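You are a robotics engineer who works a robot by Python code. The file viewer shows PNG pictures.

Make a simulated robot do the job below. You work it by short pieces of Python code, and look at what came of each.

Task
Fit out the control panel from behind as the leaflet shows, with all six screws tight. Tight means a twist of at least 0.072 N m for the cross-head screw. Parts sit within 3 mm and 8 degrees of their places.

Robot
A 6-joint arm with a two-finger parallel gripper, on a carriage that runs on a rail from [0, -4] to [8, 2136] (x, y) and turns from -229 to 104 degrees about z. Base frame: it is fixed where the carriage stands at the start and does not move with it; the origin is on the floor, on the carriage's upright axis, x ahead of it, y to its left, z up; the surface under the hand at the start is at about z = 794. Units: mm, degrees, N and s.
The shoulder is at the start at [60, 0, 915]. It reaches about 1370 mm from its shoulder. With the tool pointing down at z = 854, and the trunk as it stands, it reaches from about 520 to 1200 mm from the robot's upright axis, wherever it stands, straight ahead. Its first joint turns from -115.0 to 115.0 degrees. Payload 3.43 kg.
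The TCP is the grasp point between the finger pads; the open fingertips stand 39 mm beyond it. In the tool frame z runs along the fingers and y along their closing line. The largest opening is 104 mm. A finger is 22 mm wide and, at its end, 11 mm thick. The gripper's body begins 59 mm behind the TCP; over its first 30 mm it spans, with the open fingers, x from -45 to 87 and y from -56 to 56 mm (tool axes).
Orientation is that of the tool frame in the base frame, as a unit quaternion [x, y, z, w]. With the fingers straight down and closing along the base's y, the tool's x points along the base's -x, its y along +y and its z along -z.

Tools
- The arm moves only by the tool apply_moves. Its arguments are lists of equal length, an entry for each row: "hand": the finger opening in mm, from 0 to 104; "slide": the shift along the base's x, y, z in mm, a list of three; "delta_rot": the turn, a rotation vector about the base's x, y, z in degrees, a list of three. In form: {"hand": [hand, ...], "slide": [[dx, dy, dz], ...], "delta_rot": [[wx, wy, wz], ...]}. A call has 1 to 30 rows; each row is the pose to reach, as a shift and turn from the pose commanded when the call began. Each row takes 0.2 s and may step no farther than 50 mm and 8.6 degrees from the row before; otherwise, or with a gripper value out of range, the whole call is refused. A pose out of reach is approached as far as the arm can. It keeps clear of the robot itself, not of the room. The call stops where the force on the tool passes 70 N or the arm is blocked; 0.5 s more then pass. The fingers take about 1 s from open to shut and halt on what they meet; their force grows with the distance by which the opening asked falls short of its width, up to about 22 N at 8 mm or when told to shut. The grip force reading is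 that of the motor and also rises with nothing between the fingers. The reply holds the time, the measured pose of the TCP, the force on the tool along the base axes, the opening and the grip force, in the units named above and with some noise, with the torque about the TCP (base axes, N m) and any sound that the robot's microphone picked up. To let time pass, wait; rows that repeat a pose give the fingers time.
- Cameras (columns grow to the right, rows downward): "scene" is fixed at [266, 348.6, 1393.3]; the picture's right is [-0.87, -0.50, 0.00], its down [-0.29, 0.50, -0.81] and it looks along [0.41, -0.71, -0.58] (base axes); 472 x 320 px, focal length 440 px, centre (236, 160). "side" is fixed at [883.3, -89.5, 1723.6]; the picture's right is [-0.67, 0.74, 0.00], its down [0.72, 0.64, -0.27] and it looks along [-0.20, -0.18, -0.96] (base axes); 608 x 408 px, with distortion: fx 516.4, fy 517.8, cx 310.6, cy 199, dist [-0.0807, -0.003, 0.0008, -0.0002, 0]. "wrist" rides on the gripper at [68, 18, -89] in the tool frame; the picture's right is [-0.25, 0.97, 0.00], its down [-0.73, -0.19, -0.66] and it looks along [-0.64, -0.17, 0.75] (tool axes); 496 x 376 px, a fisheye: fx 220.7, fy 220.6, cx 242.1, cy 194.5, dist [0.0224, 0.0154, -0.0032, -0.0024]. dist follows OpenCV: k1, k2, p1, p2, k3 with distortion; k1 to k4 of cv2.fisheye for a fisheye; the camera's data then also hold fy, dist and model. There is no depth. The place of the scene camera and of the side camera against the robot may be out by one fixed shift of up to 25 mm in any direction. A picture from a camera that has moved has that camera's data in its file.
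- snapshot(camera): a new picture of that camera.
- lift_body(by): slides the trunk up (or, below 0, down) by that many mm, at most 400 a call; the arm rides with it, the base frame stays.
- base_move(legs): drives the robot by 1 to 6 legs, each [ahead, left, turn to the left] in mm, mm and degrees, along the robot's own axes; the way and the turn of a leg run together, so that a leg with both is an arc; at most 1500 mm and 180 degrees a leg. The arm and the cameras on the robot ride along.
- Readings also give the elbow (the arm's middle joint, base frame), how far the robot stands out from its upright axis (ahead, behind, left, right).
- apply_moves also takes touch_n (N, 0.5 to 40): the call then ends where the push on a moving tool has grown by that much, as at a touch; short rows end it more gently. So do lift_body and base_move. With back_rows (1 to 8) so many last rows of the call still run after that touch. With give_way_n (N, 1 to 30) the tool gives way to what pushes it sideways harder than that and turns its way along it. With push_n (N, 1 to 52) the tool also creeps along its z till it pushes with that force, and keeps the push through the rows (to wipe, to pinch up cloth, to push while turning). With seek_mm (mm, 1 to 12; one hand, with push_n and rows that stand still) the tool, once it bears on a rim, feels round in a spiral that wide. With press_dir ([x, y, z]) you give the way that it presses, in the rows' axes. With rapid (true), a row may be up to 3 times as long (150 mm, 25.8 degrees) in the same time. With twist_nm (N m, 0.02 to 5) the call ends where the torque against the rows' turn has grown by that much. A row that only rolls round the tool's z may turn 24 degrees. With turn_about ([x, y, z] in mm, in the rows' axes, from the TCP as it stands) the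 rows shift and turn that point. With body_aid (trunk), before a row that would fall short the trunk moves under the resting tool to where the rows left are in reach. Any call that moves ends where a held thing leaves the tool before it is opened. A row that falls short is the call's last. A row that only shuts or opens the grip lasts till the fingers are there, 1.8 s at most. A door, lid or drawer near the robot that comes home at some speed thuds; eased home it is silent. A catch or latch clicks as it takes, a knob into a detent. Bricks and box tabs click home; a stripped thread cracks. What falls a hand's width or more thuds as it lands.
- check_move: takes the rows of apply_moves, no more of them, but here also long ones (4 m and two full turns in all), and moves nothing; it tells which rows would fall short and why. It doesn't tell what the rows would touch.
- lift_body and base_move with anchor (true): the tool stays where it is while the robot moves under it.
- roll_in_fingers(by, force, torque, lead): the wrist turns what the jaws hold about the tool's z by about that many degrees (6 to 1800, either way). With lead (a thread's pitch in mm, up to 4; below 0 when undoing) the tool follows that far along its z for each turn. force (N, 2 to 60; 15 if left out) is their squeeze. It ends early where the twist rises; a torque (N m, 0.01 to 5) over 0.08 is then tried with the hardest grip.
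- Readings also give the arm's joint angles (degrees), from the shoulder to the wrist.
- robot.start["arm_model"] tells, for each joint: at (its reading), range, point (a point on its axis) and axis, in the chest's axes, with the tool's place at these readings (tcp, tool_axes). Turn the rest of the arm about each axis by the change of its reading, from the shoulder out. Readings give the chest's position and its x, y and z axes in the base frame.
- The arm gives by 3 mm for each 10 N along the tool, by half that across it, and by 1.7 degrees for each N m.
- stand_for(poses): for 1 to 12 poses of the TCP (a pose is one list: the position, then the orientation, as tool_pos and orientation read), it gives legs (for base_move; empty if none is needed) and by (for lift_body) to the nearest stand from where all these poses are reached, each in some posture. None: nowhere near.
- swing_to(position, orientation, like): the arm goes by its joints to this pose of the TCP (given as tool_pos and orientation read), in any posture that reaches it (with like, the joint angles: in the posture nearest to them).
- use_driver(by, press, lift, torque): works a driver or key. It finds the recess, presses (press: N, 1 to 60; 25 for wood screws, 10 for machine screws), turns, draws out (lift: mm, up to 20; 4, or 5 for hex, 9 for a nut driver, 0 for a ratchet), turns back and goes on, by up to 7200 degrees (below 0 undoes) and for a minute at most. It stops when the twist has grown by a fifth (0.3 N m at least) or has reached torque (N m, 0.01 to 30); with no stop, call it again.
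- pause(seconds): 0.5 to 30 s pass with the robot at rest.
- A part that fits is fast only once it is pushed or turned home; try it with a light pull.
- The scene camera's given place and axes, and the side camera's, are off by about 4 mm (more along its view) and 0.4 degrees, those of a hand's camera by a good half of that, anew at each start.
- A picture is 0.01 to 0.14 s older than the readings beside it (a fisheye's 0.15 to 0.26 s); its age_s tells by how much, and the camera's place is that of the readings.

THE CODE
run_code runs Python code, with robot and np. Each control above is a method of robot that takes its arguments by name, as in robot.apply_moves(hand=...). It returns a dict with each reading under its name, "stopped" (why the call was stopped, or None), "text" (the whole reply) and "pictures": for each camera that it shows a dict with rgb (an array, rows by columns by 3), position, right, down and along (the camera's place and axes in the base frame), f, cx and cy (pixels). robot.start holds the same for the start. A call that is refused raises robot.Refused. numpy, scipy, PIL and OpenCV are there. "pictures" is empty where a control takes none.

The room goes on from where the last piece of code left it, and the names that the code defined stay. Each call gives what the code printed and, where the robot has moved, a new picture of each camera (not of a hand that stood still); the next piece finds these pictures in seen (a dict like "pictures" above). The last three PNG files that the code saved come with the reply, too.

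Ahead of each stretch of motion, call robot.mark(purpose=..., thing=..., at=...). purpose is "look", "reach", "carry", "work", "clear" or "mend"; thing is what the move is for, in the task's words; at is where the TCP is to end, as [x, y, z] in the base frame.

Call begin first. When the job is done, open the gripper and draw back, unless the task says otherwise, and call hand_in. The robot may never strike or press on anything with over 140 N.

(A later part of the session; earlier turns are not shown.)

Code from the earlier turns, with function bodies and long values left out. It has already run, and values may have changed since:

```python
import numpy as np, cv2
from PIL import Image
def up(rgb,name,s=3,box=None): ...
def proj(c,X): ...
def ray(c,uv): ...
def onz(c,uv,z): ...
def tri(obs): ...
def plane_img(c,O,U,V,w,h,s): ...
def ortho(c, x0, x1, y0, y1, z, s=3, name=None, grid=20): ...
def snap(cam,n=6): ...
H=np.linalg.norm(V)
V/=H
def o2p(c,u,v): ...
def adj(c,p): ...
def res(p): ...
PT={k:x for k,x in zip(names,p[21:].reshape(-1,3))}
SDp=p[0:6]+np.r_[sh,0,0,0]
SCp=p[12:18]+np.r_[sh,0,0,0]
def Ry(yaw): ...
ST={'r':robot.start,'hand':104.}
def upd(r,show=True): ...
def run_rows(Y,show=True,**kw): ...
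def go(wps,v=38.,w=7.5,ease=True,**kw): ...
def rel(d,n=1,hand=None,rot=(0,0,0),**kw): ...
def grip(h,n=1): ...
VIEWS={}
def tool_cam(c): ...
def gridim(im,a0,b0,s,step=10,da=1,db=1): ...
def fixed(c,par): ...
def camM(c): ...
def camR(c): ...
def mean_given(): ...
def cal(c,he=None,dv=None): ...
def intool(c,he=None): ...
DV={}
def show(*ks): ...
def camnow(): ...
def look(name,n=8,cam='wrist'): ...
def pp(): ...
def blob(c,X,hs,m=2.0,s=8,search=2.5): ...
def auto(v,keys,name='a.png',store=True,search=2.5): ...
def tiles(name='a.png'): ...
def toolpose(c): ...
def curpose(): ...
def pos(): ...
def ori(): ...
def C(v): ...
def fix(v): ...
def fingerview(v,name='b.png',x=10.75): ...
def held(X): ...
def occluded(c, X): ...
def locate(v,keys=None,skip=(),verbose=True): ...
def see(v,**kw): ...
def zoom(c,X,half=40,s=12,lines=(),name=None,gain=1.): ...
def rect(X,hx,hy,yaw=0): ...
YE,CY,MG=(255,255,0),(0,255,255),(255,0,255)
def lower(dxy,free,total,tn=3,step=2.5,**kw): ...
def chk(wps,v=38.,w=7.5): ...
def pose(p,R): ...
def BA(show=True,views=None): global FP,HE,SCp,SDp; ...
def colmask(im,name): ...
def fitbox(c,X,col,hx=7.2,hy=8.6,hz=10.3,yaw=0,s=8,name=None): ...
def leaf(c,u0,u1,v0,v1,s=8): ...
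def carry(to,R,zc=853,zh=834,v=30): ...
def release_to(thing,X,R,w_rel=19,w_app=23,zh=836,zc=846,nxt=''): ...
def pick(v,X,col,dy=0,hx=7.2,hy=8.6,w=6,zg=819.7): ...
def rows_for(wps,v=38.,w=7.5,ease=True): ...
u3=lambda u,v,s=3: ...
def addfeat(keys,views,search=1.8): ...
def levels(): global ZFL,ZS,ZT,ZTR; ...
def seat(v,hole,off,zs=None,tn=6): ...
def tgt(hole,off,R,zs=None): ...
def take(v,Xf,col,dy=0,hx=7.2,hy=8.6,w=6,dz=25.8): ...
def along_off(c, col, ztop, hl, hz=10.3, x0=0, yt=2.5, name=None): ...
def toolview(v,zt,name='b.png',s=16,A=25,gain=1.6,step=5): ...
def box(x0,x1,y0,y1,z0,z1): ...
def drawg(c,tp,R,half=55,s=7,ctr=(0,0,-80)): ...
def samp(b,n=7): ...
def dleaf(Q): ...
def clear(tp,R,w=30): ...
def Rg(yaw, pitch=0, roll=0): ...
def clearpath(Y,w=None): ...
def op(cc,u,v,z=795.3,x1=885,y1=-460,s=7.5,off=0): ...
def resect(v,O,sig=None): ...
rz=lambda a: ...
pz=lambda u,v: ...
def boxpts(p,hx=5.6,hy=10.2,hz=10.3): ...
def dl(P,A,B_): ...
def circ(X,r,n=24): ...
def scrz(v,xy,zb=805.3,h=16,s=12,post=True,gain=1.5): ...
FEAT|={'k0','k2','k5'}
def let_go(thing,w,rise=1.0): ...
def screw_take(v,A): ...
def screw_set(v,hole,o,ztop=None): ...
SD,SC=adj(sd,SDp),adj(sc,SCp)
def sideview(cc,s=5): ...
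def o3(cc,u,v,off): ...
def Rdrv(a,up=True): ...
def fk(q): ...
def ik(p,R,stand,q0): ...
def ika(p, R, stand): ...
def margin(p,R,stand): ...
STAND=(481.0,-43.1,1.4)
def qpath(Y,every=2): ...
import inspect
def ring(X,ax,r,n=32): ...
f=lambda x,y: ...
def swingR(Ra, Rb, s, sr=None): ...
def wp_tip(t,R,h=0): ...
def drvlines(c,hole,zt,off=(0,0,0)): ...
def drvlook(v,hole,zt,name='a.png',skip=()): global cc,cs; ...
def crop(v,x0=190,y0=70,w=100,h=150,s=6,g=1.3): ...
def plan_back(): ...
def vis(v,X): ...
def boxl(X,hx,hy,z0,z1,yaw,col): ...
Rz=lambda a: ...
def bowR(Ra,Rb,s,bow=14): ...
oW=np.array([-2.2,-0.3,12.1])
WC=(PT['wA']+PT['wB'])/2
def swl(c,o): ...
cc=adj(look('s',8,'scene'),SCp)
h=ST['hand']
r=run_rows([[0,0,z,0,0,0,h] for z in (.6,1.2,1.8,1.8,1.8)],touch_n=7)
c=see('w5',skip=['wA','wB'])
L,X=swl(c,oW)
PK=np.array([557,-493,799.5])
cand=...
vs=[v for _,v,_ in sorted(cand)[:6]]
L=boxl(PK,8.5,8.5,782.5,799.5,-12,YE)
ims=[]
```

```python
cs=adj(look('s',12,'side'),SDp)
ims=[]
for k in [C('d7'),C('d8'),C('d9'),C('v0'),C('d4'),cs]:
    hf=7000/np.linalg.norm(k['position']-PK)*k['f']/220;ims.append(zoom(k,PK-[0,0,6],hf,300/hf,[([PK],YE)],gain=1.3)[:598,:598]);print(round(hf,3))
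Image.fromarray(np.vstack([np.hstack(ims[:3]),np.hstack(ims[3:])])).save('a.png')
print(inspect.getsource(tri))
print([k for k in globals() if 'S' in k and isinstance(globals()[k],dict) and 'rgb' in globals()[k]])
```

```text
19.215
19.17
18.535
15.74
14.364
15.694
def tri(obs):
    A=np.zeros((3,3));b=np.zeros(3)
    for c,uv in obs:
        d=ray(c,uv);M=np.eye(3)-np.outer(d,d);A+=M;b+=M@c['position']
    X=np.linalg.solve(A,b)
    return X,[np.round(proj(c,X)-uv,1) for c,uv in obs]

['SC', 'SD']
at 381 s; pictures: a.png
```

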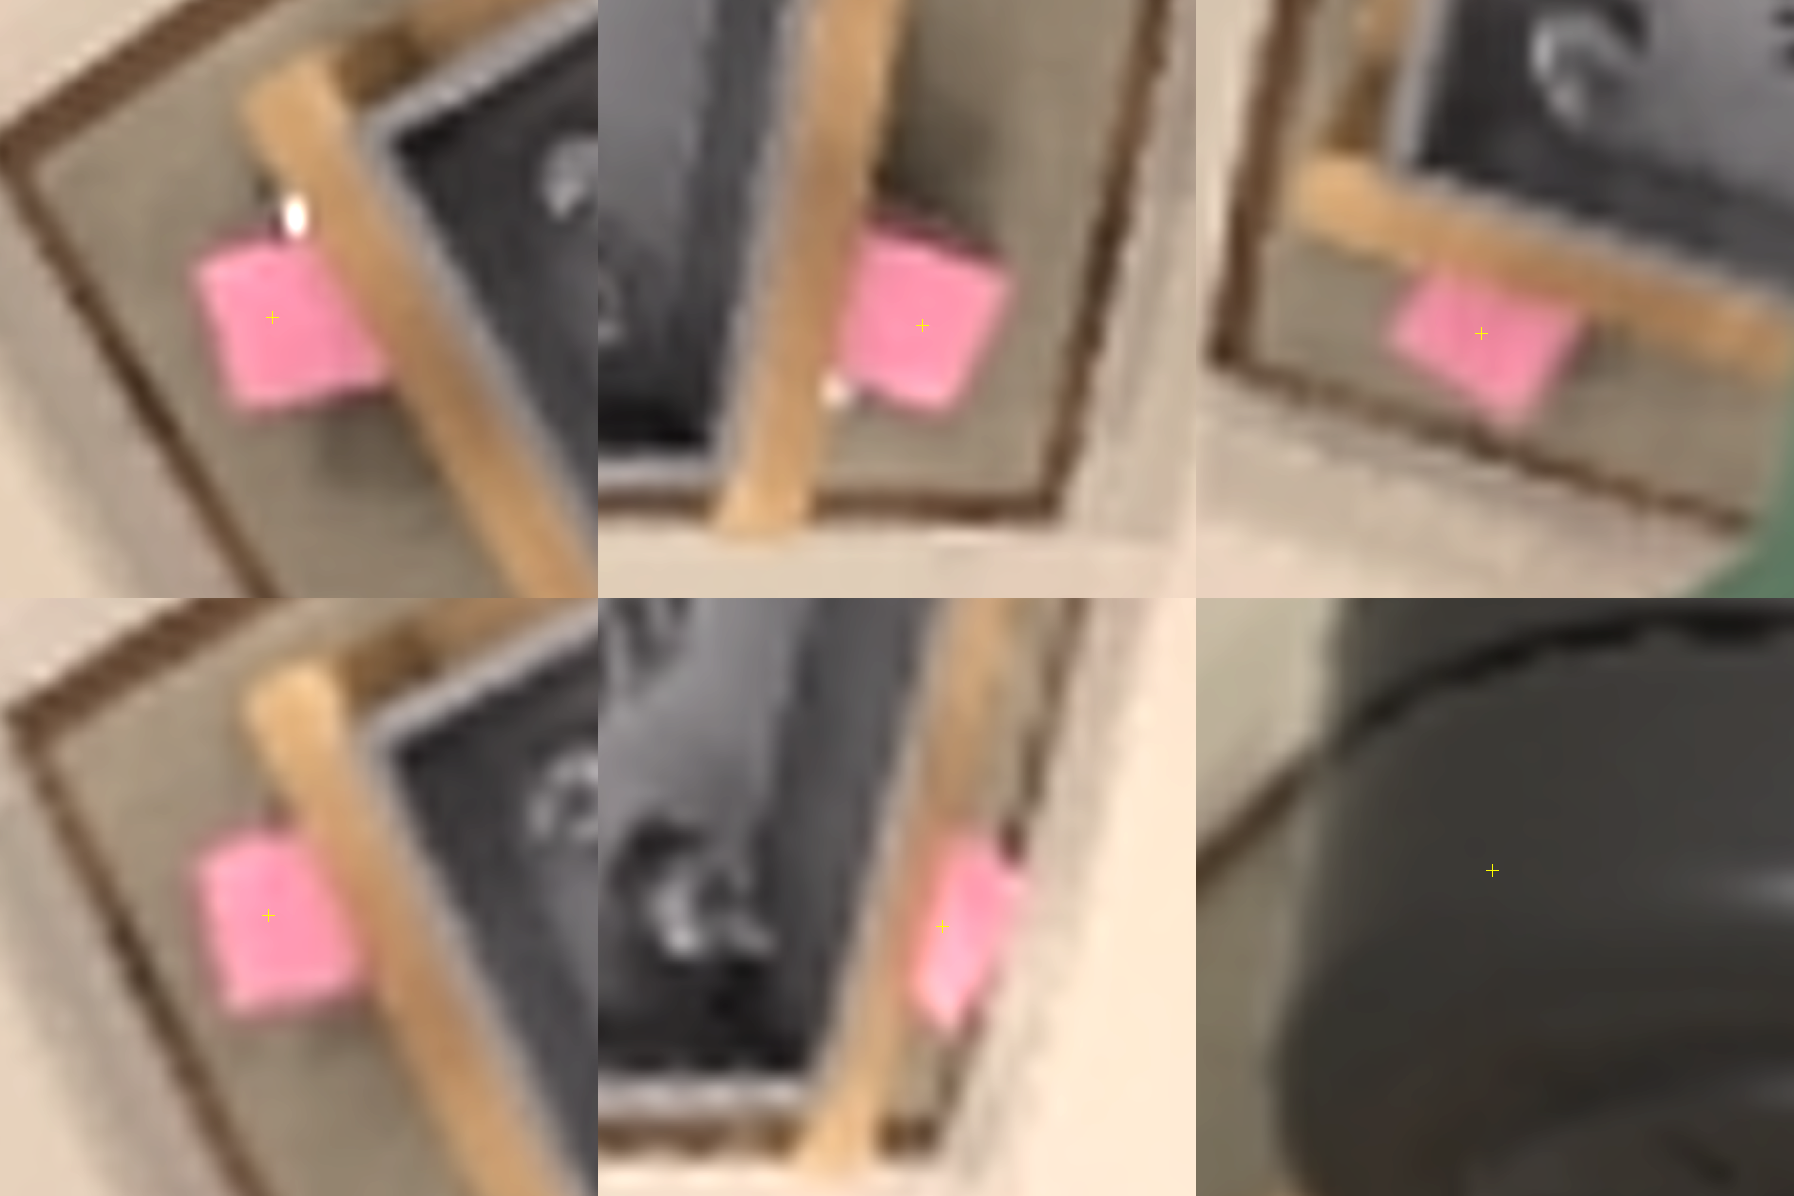

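```python
def uvz(v,px,X0=PK-[0,0,6],K=7000):
    k=C(v);hf=min(60,K/np.linalg.norm(k['position']-PK))*(k['f']/220 if v[0]=='d' or v=='v0' else 1);return (k,proj(k,X0)+(np.array(px,float)-300)/(300/hf))
for nm,O in {'FF':{'c8b':(186,268),'c8':(182,264),'v5':(184,256),'d7':(192,268),'d8':(350,412),'d9':(192,342),'v0':(195,267)},
             'FB':{'c8b':(250,418),'d7':(238,410),'d8':(415,272),'d9':(324,425),'v0':(228,414),'v5':(224,422)},
             'railout':{'c8b':(160,112),'d7':(240,92),'d8':(212,535),'d9':(90,205),'v4':(150,108)},
             'nozzle':{'d7':(296,215),'d8':(238,390)}}.items():
    X,e=tri([uvz(v,p) for v,p in O.items()]);print(nm,np.round(X,1),np.round(e,1).tolist())
for z in (800,805,810):
    print(z,[np.round(onz(*uvz(v,p),z)[:2],1).tolist() for v,p in (('d8',(265,220)),('d8',(235,400)),('c8b',(322,405)),('c8b',(236,265)),('d7',(385,370)),('v4',(297,395)))])
cs0=adj(SD,SDp)
zoom(cs0,PK-[0,0,6],22,20,[([PK],YE)],gain=1.3,name='a.png');
```

```text
FF [ 548.1 -497.3  800.3] [[-0.5, 0.5], [0.2, 0.5], [0.0, 0.1], [0.0, -0.3], [-0.0, -0.2], [0.3, 0.1], [-0.1, -0.6]]
FB [ 563.2 -502.1  799.6] [[-0.5, 0.2], [-0.1, 0.2], [0.0, -0.1], [0.1, -0.5], [-0.1, -0.1], [-0.1, 0.3]]
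railout [ 536.8 -479.8  807.3] [[0.1, 0.4], [-0.4, 0.3], [-0.6, 0.2], [0.5, 0.8], [0.5, -1.5]]
nozzle [ 549.6 -484.7  799.7] [[0.1, -0.0], [0.1, 0.0]]
800 [[568.3, -484.1], [548.7, -484.3], [566.1, -490.5], [550.8, -490.3], [567.4, -484.7], [564.6, -491.7]]
805 [[570.3, -481.5], [551.1, -481.6], [565.6, -484.2], [551.0, -484.0], [567.2, -481.7], [565.4, -485.2]]
810 [[572.4, -478.9], [553.5, -479.0], [565.1, -477.9], [551.2, -477.7], [567.0, -478.7], [566.2, -478.7]]
at 381 s; pictures: a.png
```

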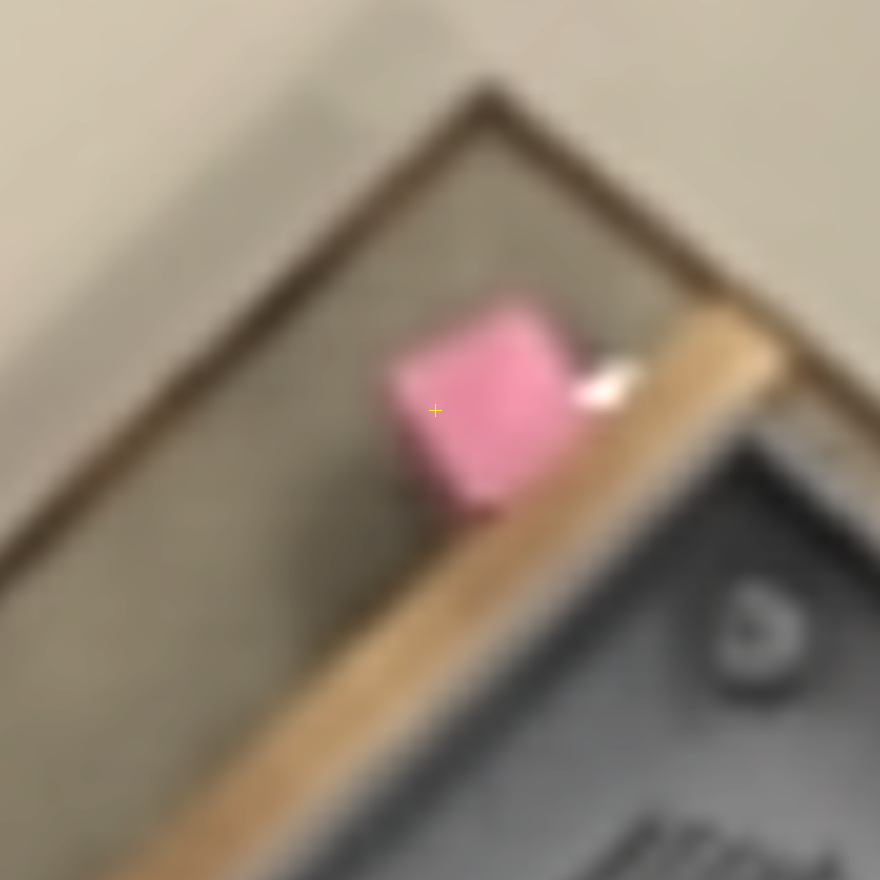

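```python
a=ortho(C('c8'),535,600,-300,-245,806.4,12,None,10) if vis('c8',PT['jA']) else None
cand=[(round(np.linalg.norm(C(v)['position']-PT['jA'])),v,np.round(C(v)['position']-PT['jA']).tolist()) for v in VIEWS if vis(v,PT['jA']) and v in DV]
print(sorted(cand)[:16])
Xl=np.array([900,-400,875.]);cand=[(round(np.linalg.norm(C(v)['position']-Xl)),v) for v in VIEWS if vis(v,Xl)];print(sorted(cand)[:16])
```

```text
[(112, 'c4b', [40.0, -12.0, 104.0]), (119, 'c5b', [38.0, -40.0, 105.0]), (123, 'c4', [39.0, -12.0, 116.0]), (130, 'c5', [39.0, -41.0, 117.0]), (134, 'c8b', [-9.0, -79.0, 107.0]), (135, 'c6b', [38.0, -71.0, 108.0]), (143, 'c6', [39.0, -71.0, 118.0]), (147, 'c8', [-8.0, -78.0, 124.0]), (155, 'w4', [77.0, -29.0, 132.0]), (156, 'c7c', [114.0, 31.0, 102.0]), (156, 'w5', [77.0, -30.0, 132.0]), (161, 'c1d', [-7.0, 122.0, 105.0]), (162, 'c7b', [114.0, 30.0, 111.0]), (162, 'w3', [77.0, -30.0, 139.0]), (163, 's1d', [110.0, -13.0, 119.0]), (164, 'c1b', [-8.0, 122.0, 110.0])]
[]
at 381 s; pictures: none, as the robot has not moved
```

```python
JC=(PT['jA']+PT['jB'])/2
ims=[]
for v in ('c4b','c5b','c8b','c7c','w5','c1d'):
    hf=min(75,7500/np.linalg.norm(C(v)['position']-JC));L=[(rect(JC+[0,0,0],8,9.3),YE),([[546.5,-300,813],[546.5,-250,813]],CY)]
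    ims.append(zoom(C(v),JC+[-8,0,0],hf,300/hf,L,gain=1.7)[:598,:598])
Image.fromarray(np.vstack([np.hstack(ims[:3]),np.hstack(ims[3:])])).save('a.png')
print(V,H)
ims=[leaf(C(v),200,430,100,290,4) for v in ('d6','d9','d7','d3')]
Image.fromarray(np.vstack([np.hstack(ims[:2]),np.hstack(ims[2:])]).astype(np.uint8)).save('b.png')
```

```text
[-0.50105806  0.0110411  -0.86534324] 303.91970621778415
at 381 s; pictures: a.png, b.png
```

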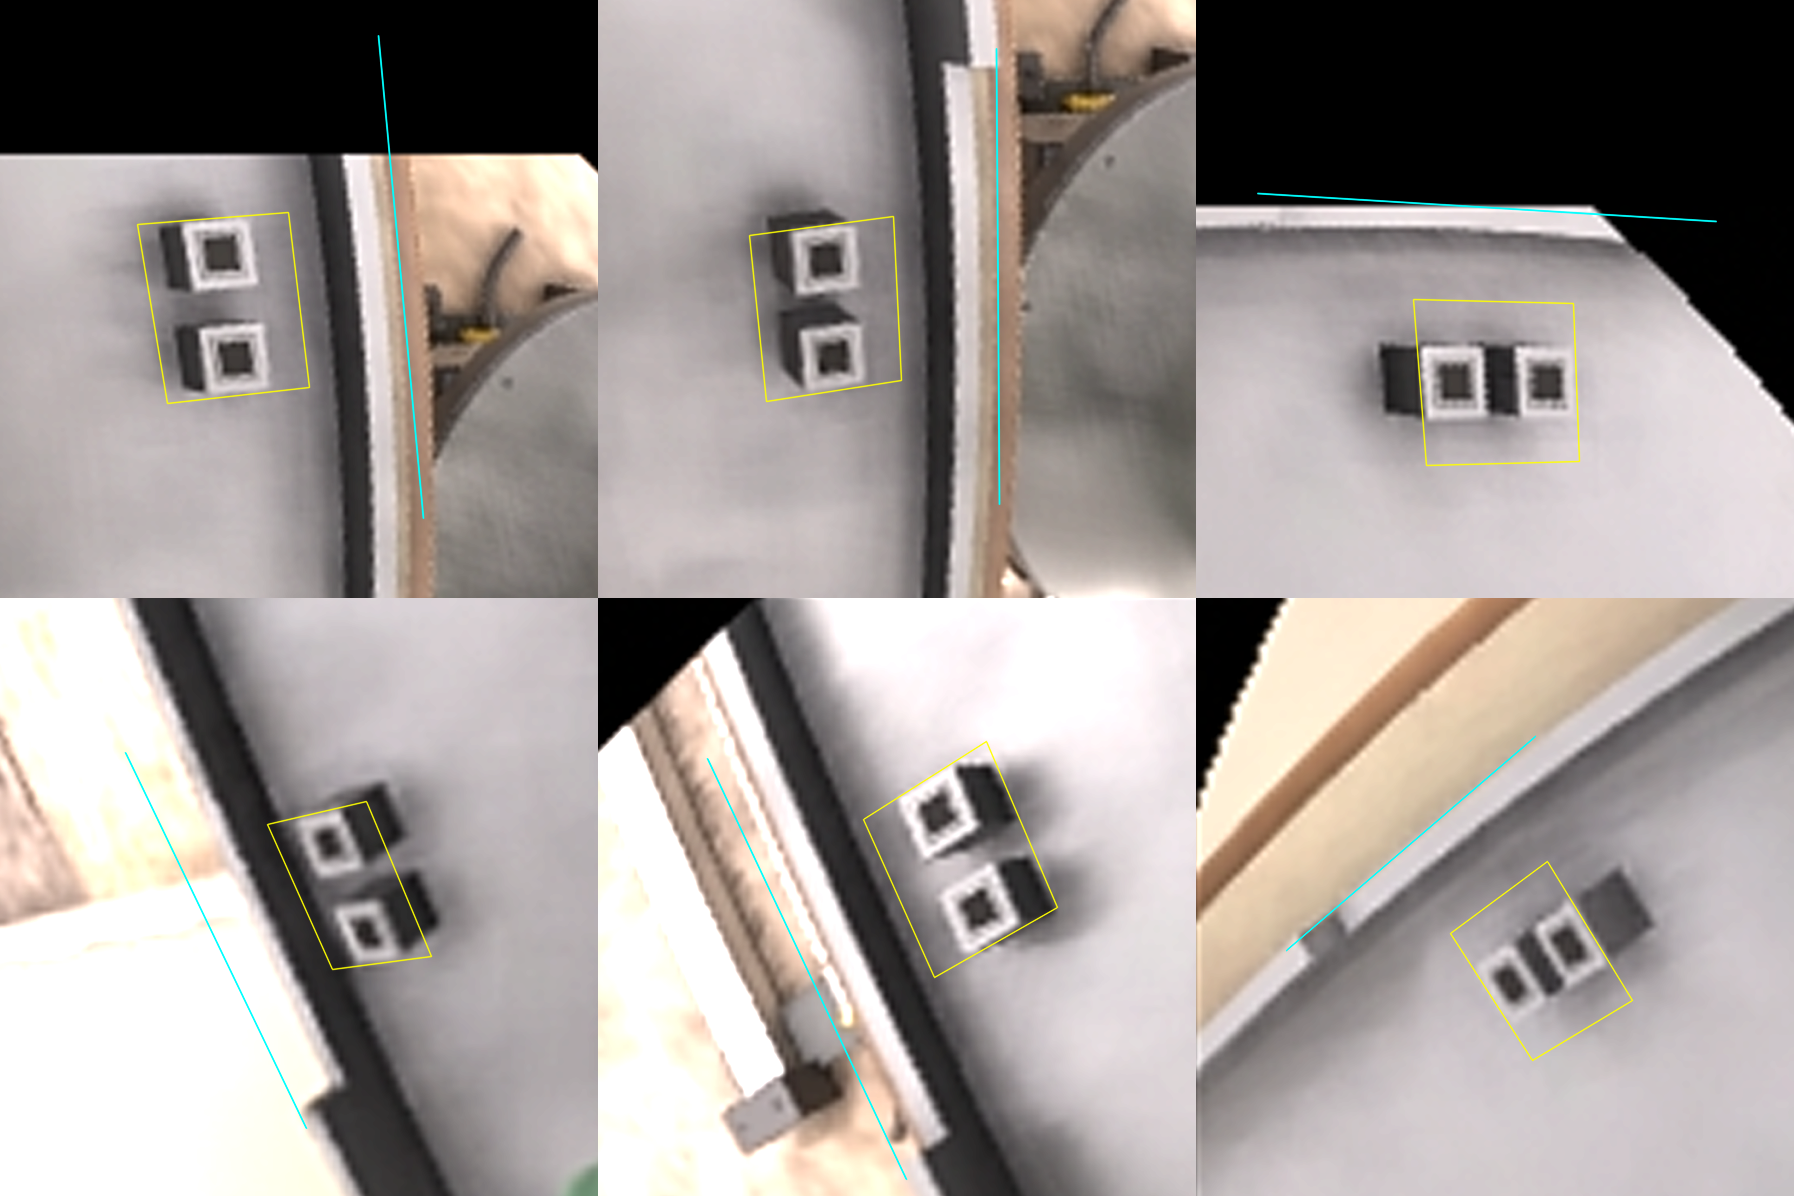

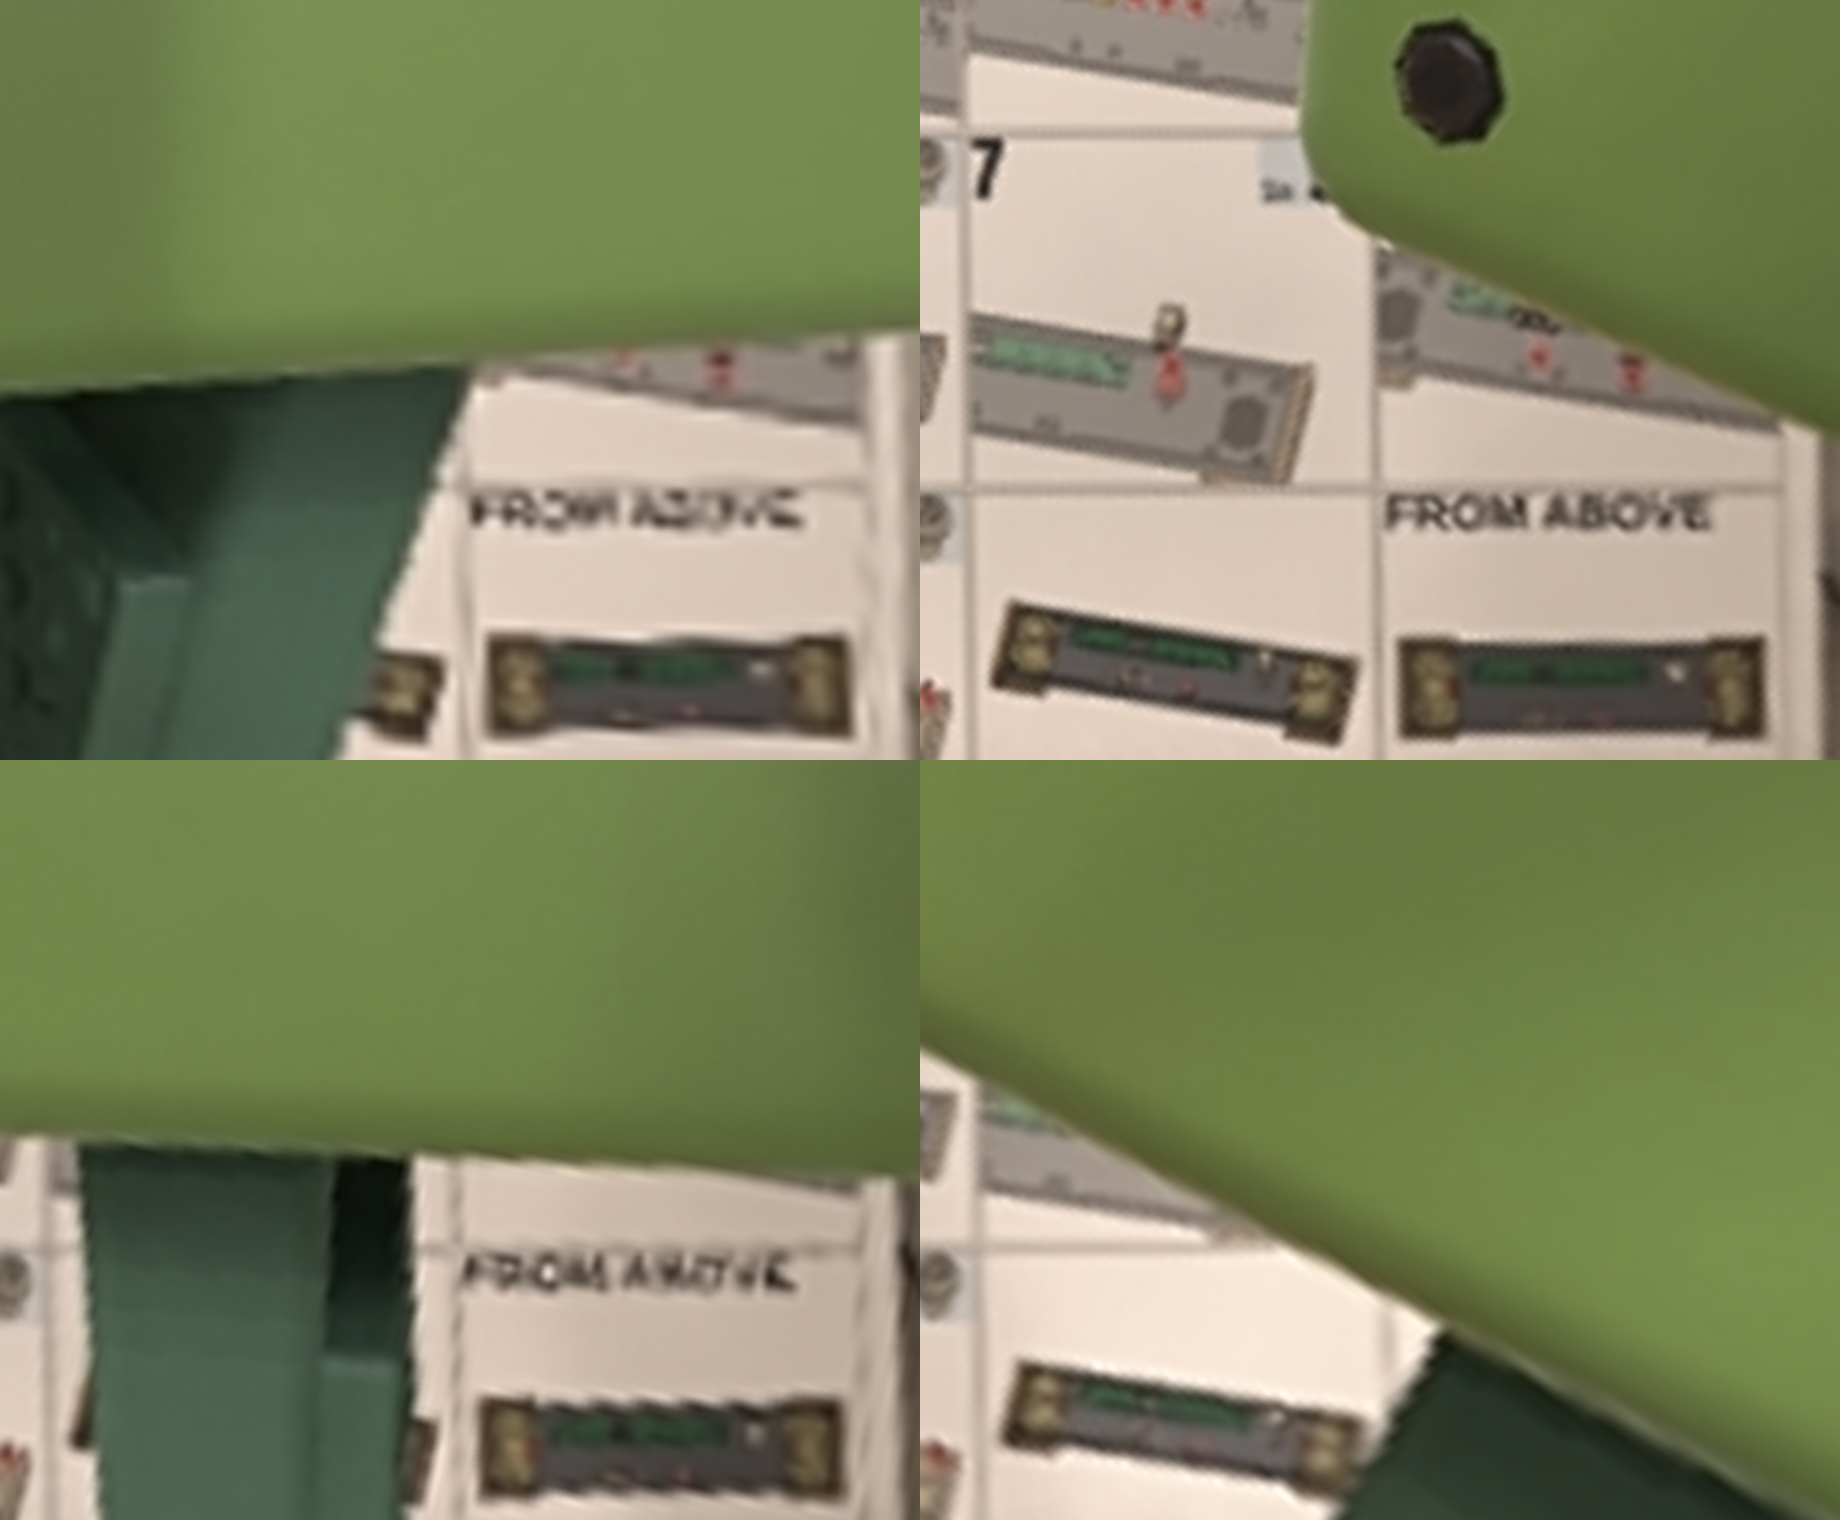

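```python
Ol=np.array([859.5,-41.5,795])-V*H
Xi=Ol+395*np.array([0,-1,0])+140*V
cand=sorted((round(np.linalg.norm(C(v)['position']-Xi)),v) for v in VIEWS if vis(v,Xi));print(Xi,cand[:12])
vs=[v for _,v in cand[:3]]
ims=[leaf(C(v),330,430,125,205,7) for v in vs]
Image.fromarray(np.hstack(ims).astype(np.uint8)).save('b.png')
# RCA close-ups for comparison of build
XR=np.array([797,-295,808.]);cand=sorted((round(np.linalg.norm(C(v)['position']-XR)),v,np.round(C(v)['position']-XR).tolist()) for v in VIEWS if vis(v,XR));print(cand[:12])
ims=[]
for _,v,_ in cand[:6]:
    hf=min(75,7500/np.linalg.norm(C(v)['position']-XR));ims.append(zoom(C(v),XR,hf,300/hf,[],gain=1.5)[:598,:598])
Image.fromarray(np.vstack([np.hstack(ims[:3]),np.hstack(ims[3:])])).save('a.png')
```

```text
[ 941.63328967 -438.30985448  936.84680906] [(382, 'w1'), (382, 'w1g'), (417, 'v8'), (419, 'v8g')]
[(162, 'g3', [-120.0, -43.0, 101.0]), (173, 'v6', [-119.0, -42.0, 118.0]), (221, 'c5b', [-195.0, -13.0, 104.0]), (227, 'c5', [-194.0, -14.0, 116.0]), (227, 'c6b', [-195.0, -44.0, 107.0]), (230, 'c6', [-194.0, -44.0, 116.0]), (277, 'c2b', [-226.0, 117.0, 109.0]), (282, 'c2', [-226.0, 116.0, 122.0]), (329, 'v1', [-167.0, 228.0, 168.0]), (350, 'd9', [-201.0, 40.0, 284.0]), (422, 'd6', [-244.0, 194.0, 285.0]), (431, 'v0', [-233.0, 57.0, 357.0])]
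at 381 s; pictures: a.png
```

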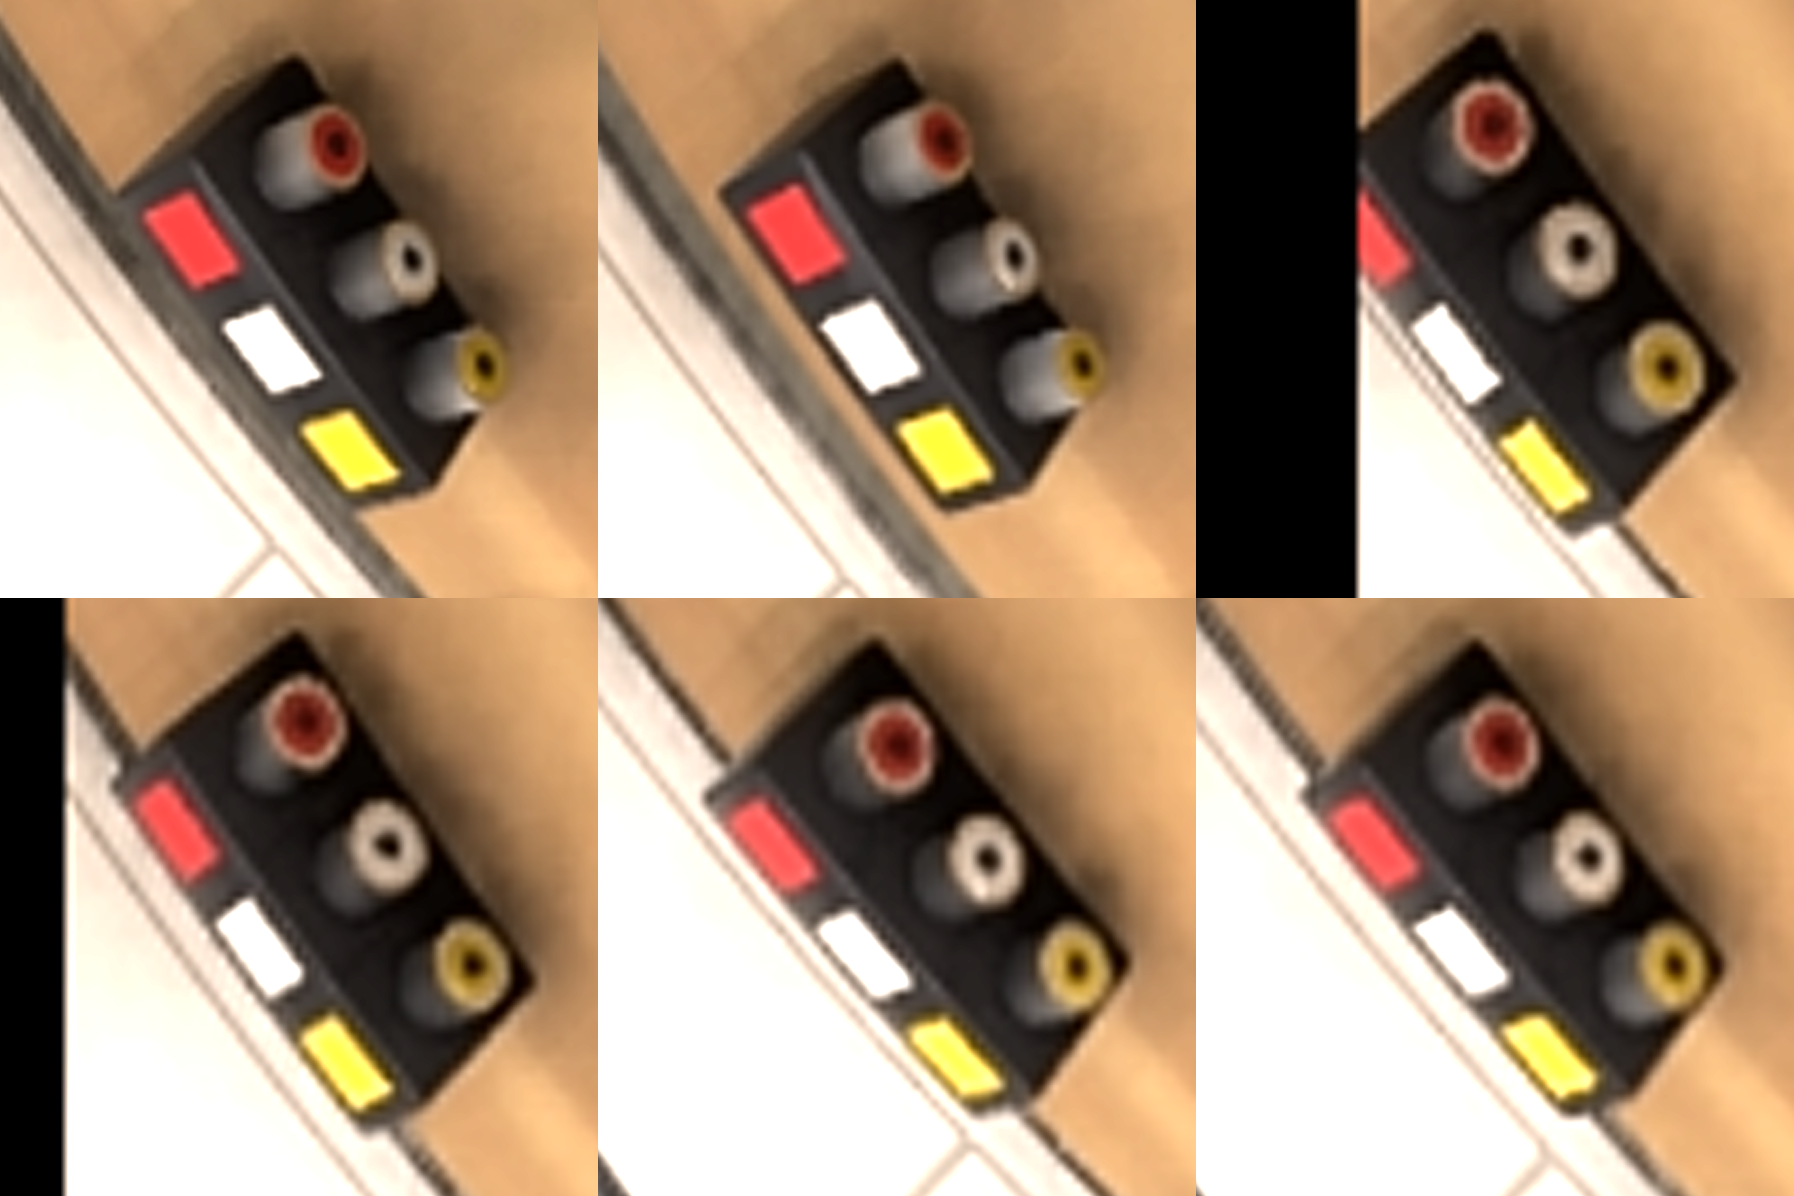

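```python
cc=adj(look('s',12,'scene'),SCp);cs=adj(look('s',12,'side'),SDp)
ims=[leaf(k,315,425,125,225,5.4) for k in (C('w1'),C('v8'),C('d0'),C('d1'),cs,SC)]
ims=[np.clip(i,0,255).astype(np.uint8) for i in ims]
Image.fromarray(np.vstack([np.hstack(ims[:3]),np.hstack(ims[3:])])).save('b.png')
```

```text
at 381 s; pictures: b.png
```

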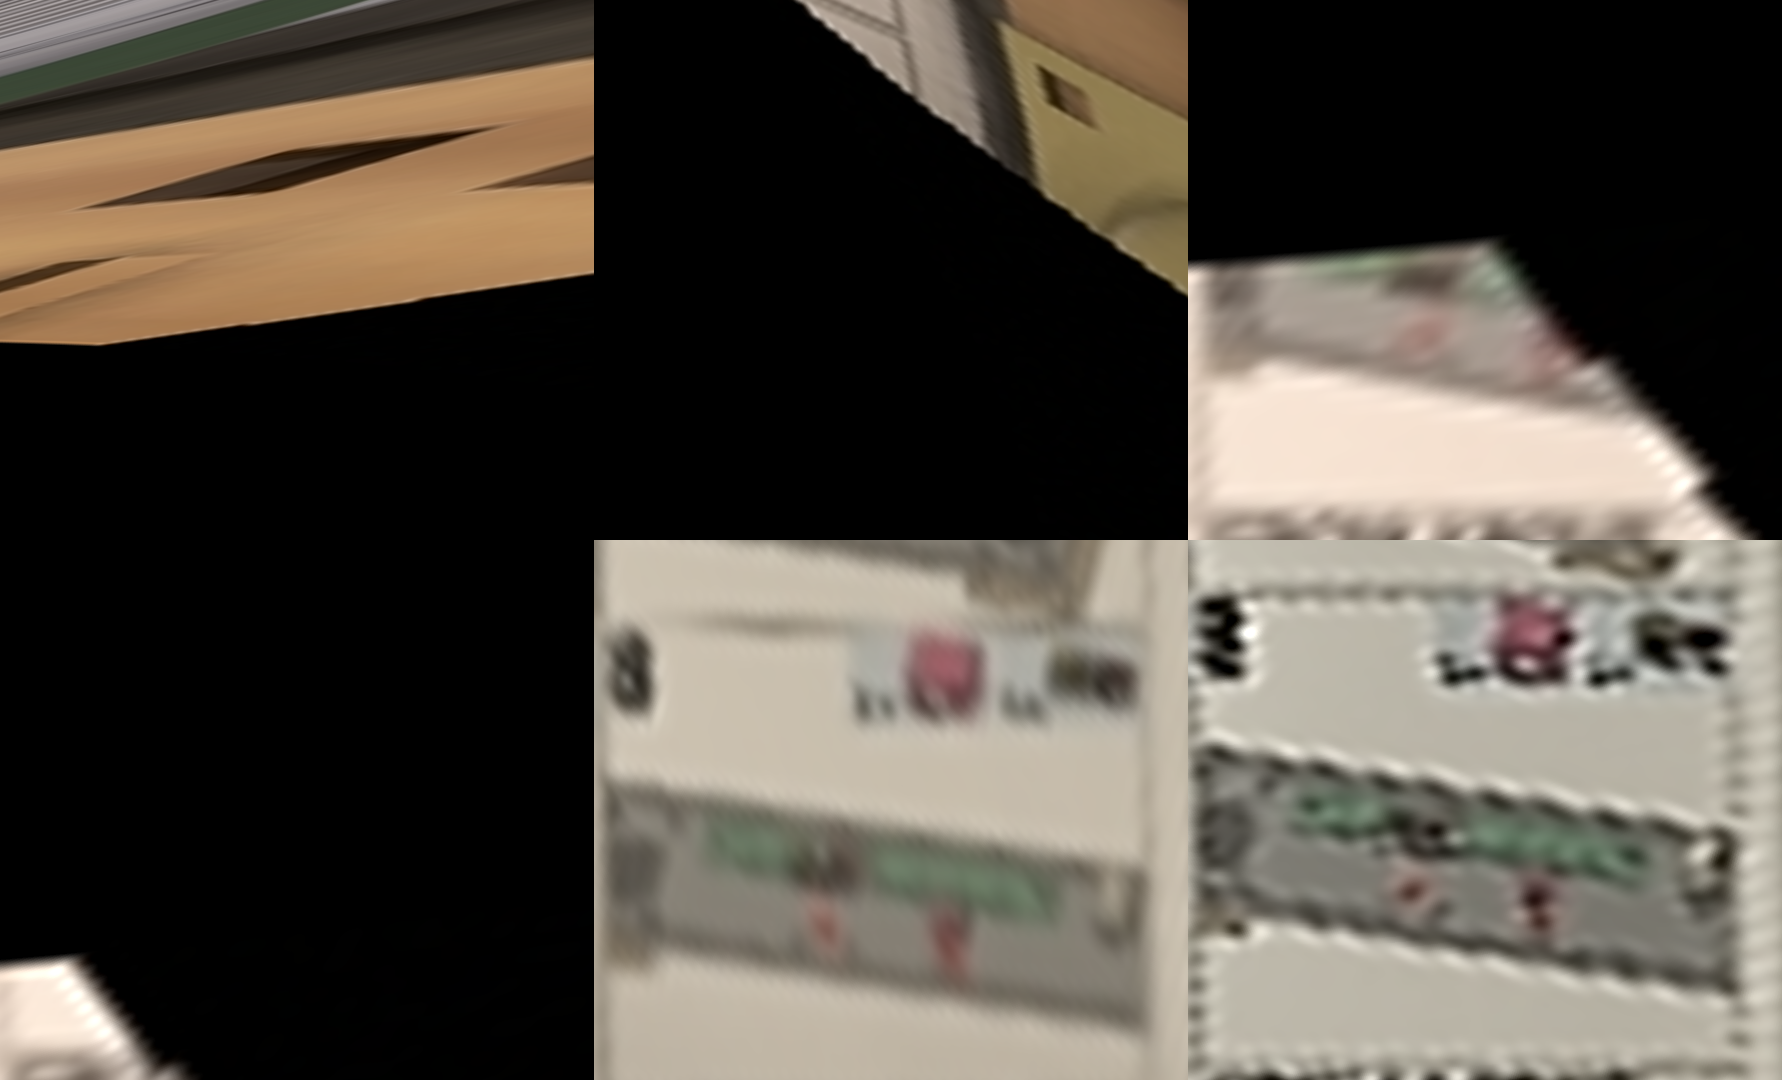

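```python
PK0=np.array([557,-493,799.5]);PC=np.array([558.2,-490.7,800.]);PY=-17.
uP=Rz(PY).apply([1,0,0]);vP=Rz(PY).apply([0,1,0])
def onv(k,uv,v0):
    d=ray(k,uv);o=k['position'];t=(v0-(o-PC)@vP)/(d@vP);X=o+t*d;return np.round([(X-PC)@uP,X[2]],1)
for v0 in (0,1):
    print(v0,[onv(*uvz(v,p),v0) for v,p in (('d7',(296,198)),('d7',(296,235)),('d8',(238,405)),('d8',(238,378)))])
    f=lambda p:proj(cs0,PK0-[0,0,6])+(np.array(p)-440)/20
    print('  side',[onv(SD,f(p),v0) for p in ((635,372),(580,400))])
print([np.round(onz(SD,f(p),800),1) for p in ((385,372),(520,292),(480,518))])
for pitch in (12,15,18,21):
    R=Rg(-107,pitch);tp=PC+vP*(-16)+[0,0,-10]-R.apply([0,0,22]);print(pitch,np.round(tp,1),np.round(clear(tp,R,26),1),np.round(margin(tp,R,STAND)[1]))
L=boxl(PC,8,9.4,781.5,800,PY,YE)
Image.fromarray(np.hstack([zoom(SD,PC-[0,0,6],16,18.7,L,gain=1.3)[:598,:598],zoom(C('d7'),PC-[0,0,6],16,18.7,L,gain=1.3)[:598,:598],zoom(C('d8'),PC-[0,0,6],16,18.7,L,gain=1.3)[:598,:598]])).save('a.png')
```

```text
0 [array([-10.6, 793.5]), array([ -7.3, 795.3]), array([-12.7, 795.6]), array([-10.6, 793.4])]
  side [array([-15.6, 793.8]), array([ -9.3, 794.1])]
1 [array([-10.9, 795.2]), array([ -7.6, 797.1]), array([-12.2, 797.2]), array([-10.1, 794.9])]
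  side [array([-15.2, 795.7]), array([ -8.9, 796. ])]
[array([ 561.9, -502. ,  800. ]), array([ 546.6, -498.1,  800. ]), array([ 567.5, -483.9,  800. ])]
12 [ 554.9 -501.6  811.5] [ -0.2 244.2 864.4] [ 17.  60.  61. -11.  52.  54.]
15 [ 555.2 -500.6  811.3] [  4.8 241.9 862.3] [ 16.  60.  63. -15.  49.  57.]
18 [ 555.5 -499.5  810.9] [  9.8 239.  859.2] [ 16.  59.  64. -19.  46.  60.]
21 [ 555.8 -498.5  810.5] [ 12.3 236.2 853. ] [ 15.  59.  66. -23.  43.  64.]
at 381 s; pictures: a.png
```

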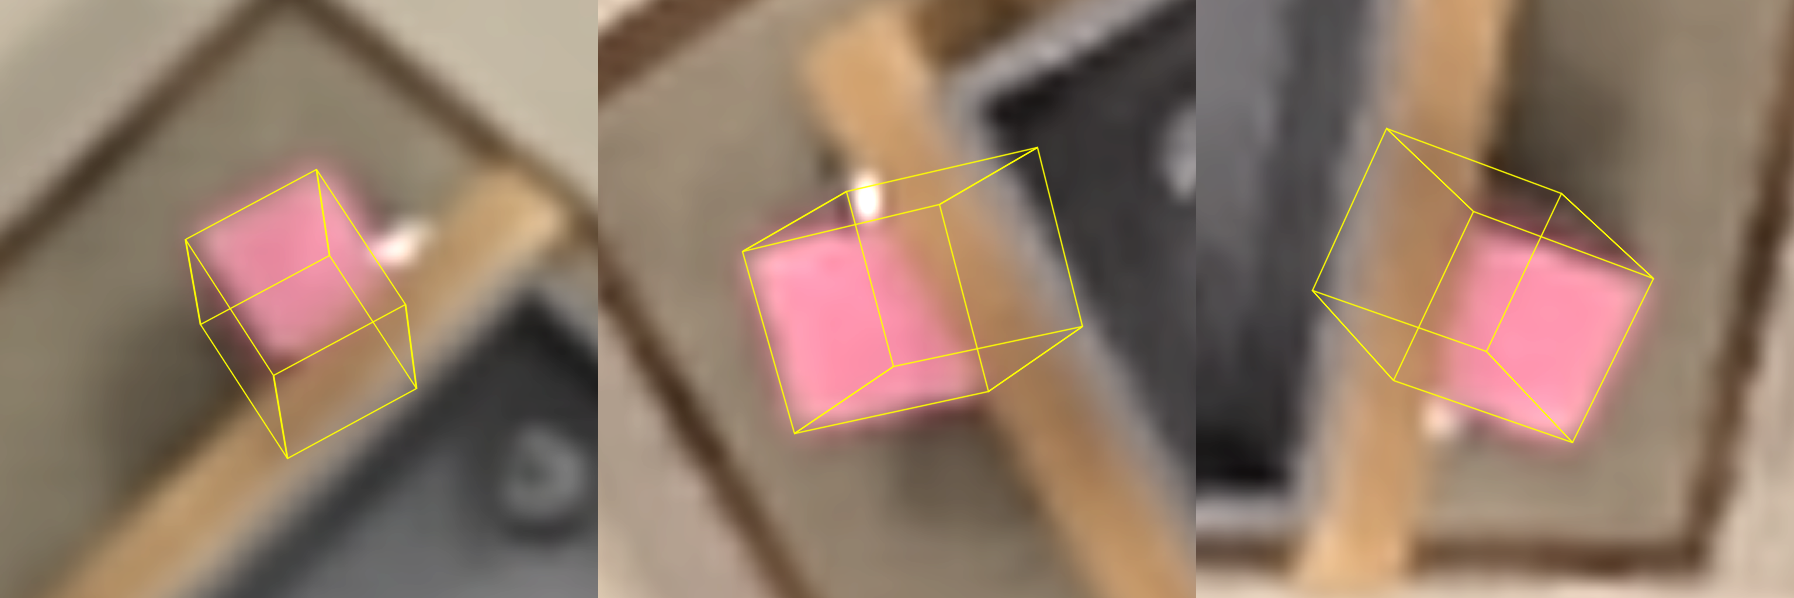

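```python
ims=[]
for k in (SD,C('d7'),C('d8'),C('v0'),C('d9'),C('v5')):
    im=ortho(k,533,583,-520,-470,796,12,None,0).astype(float);m=np.median(im[200:400,480:560].reshape(-1,3),0)
    im=np.clip((im-m)*3.5+128,0,255).astype(np.uint8);ims.append(im[:598,:598])
Image.fromarray(np.vstack([np.hstack(ims[:3]),np.hstack(ims[3:])])).save('a.png')
```

```text
at 381 s; pictures: a.png
```

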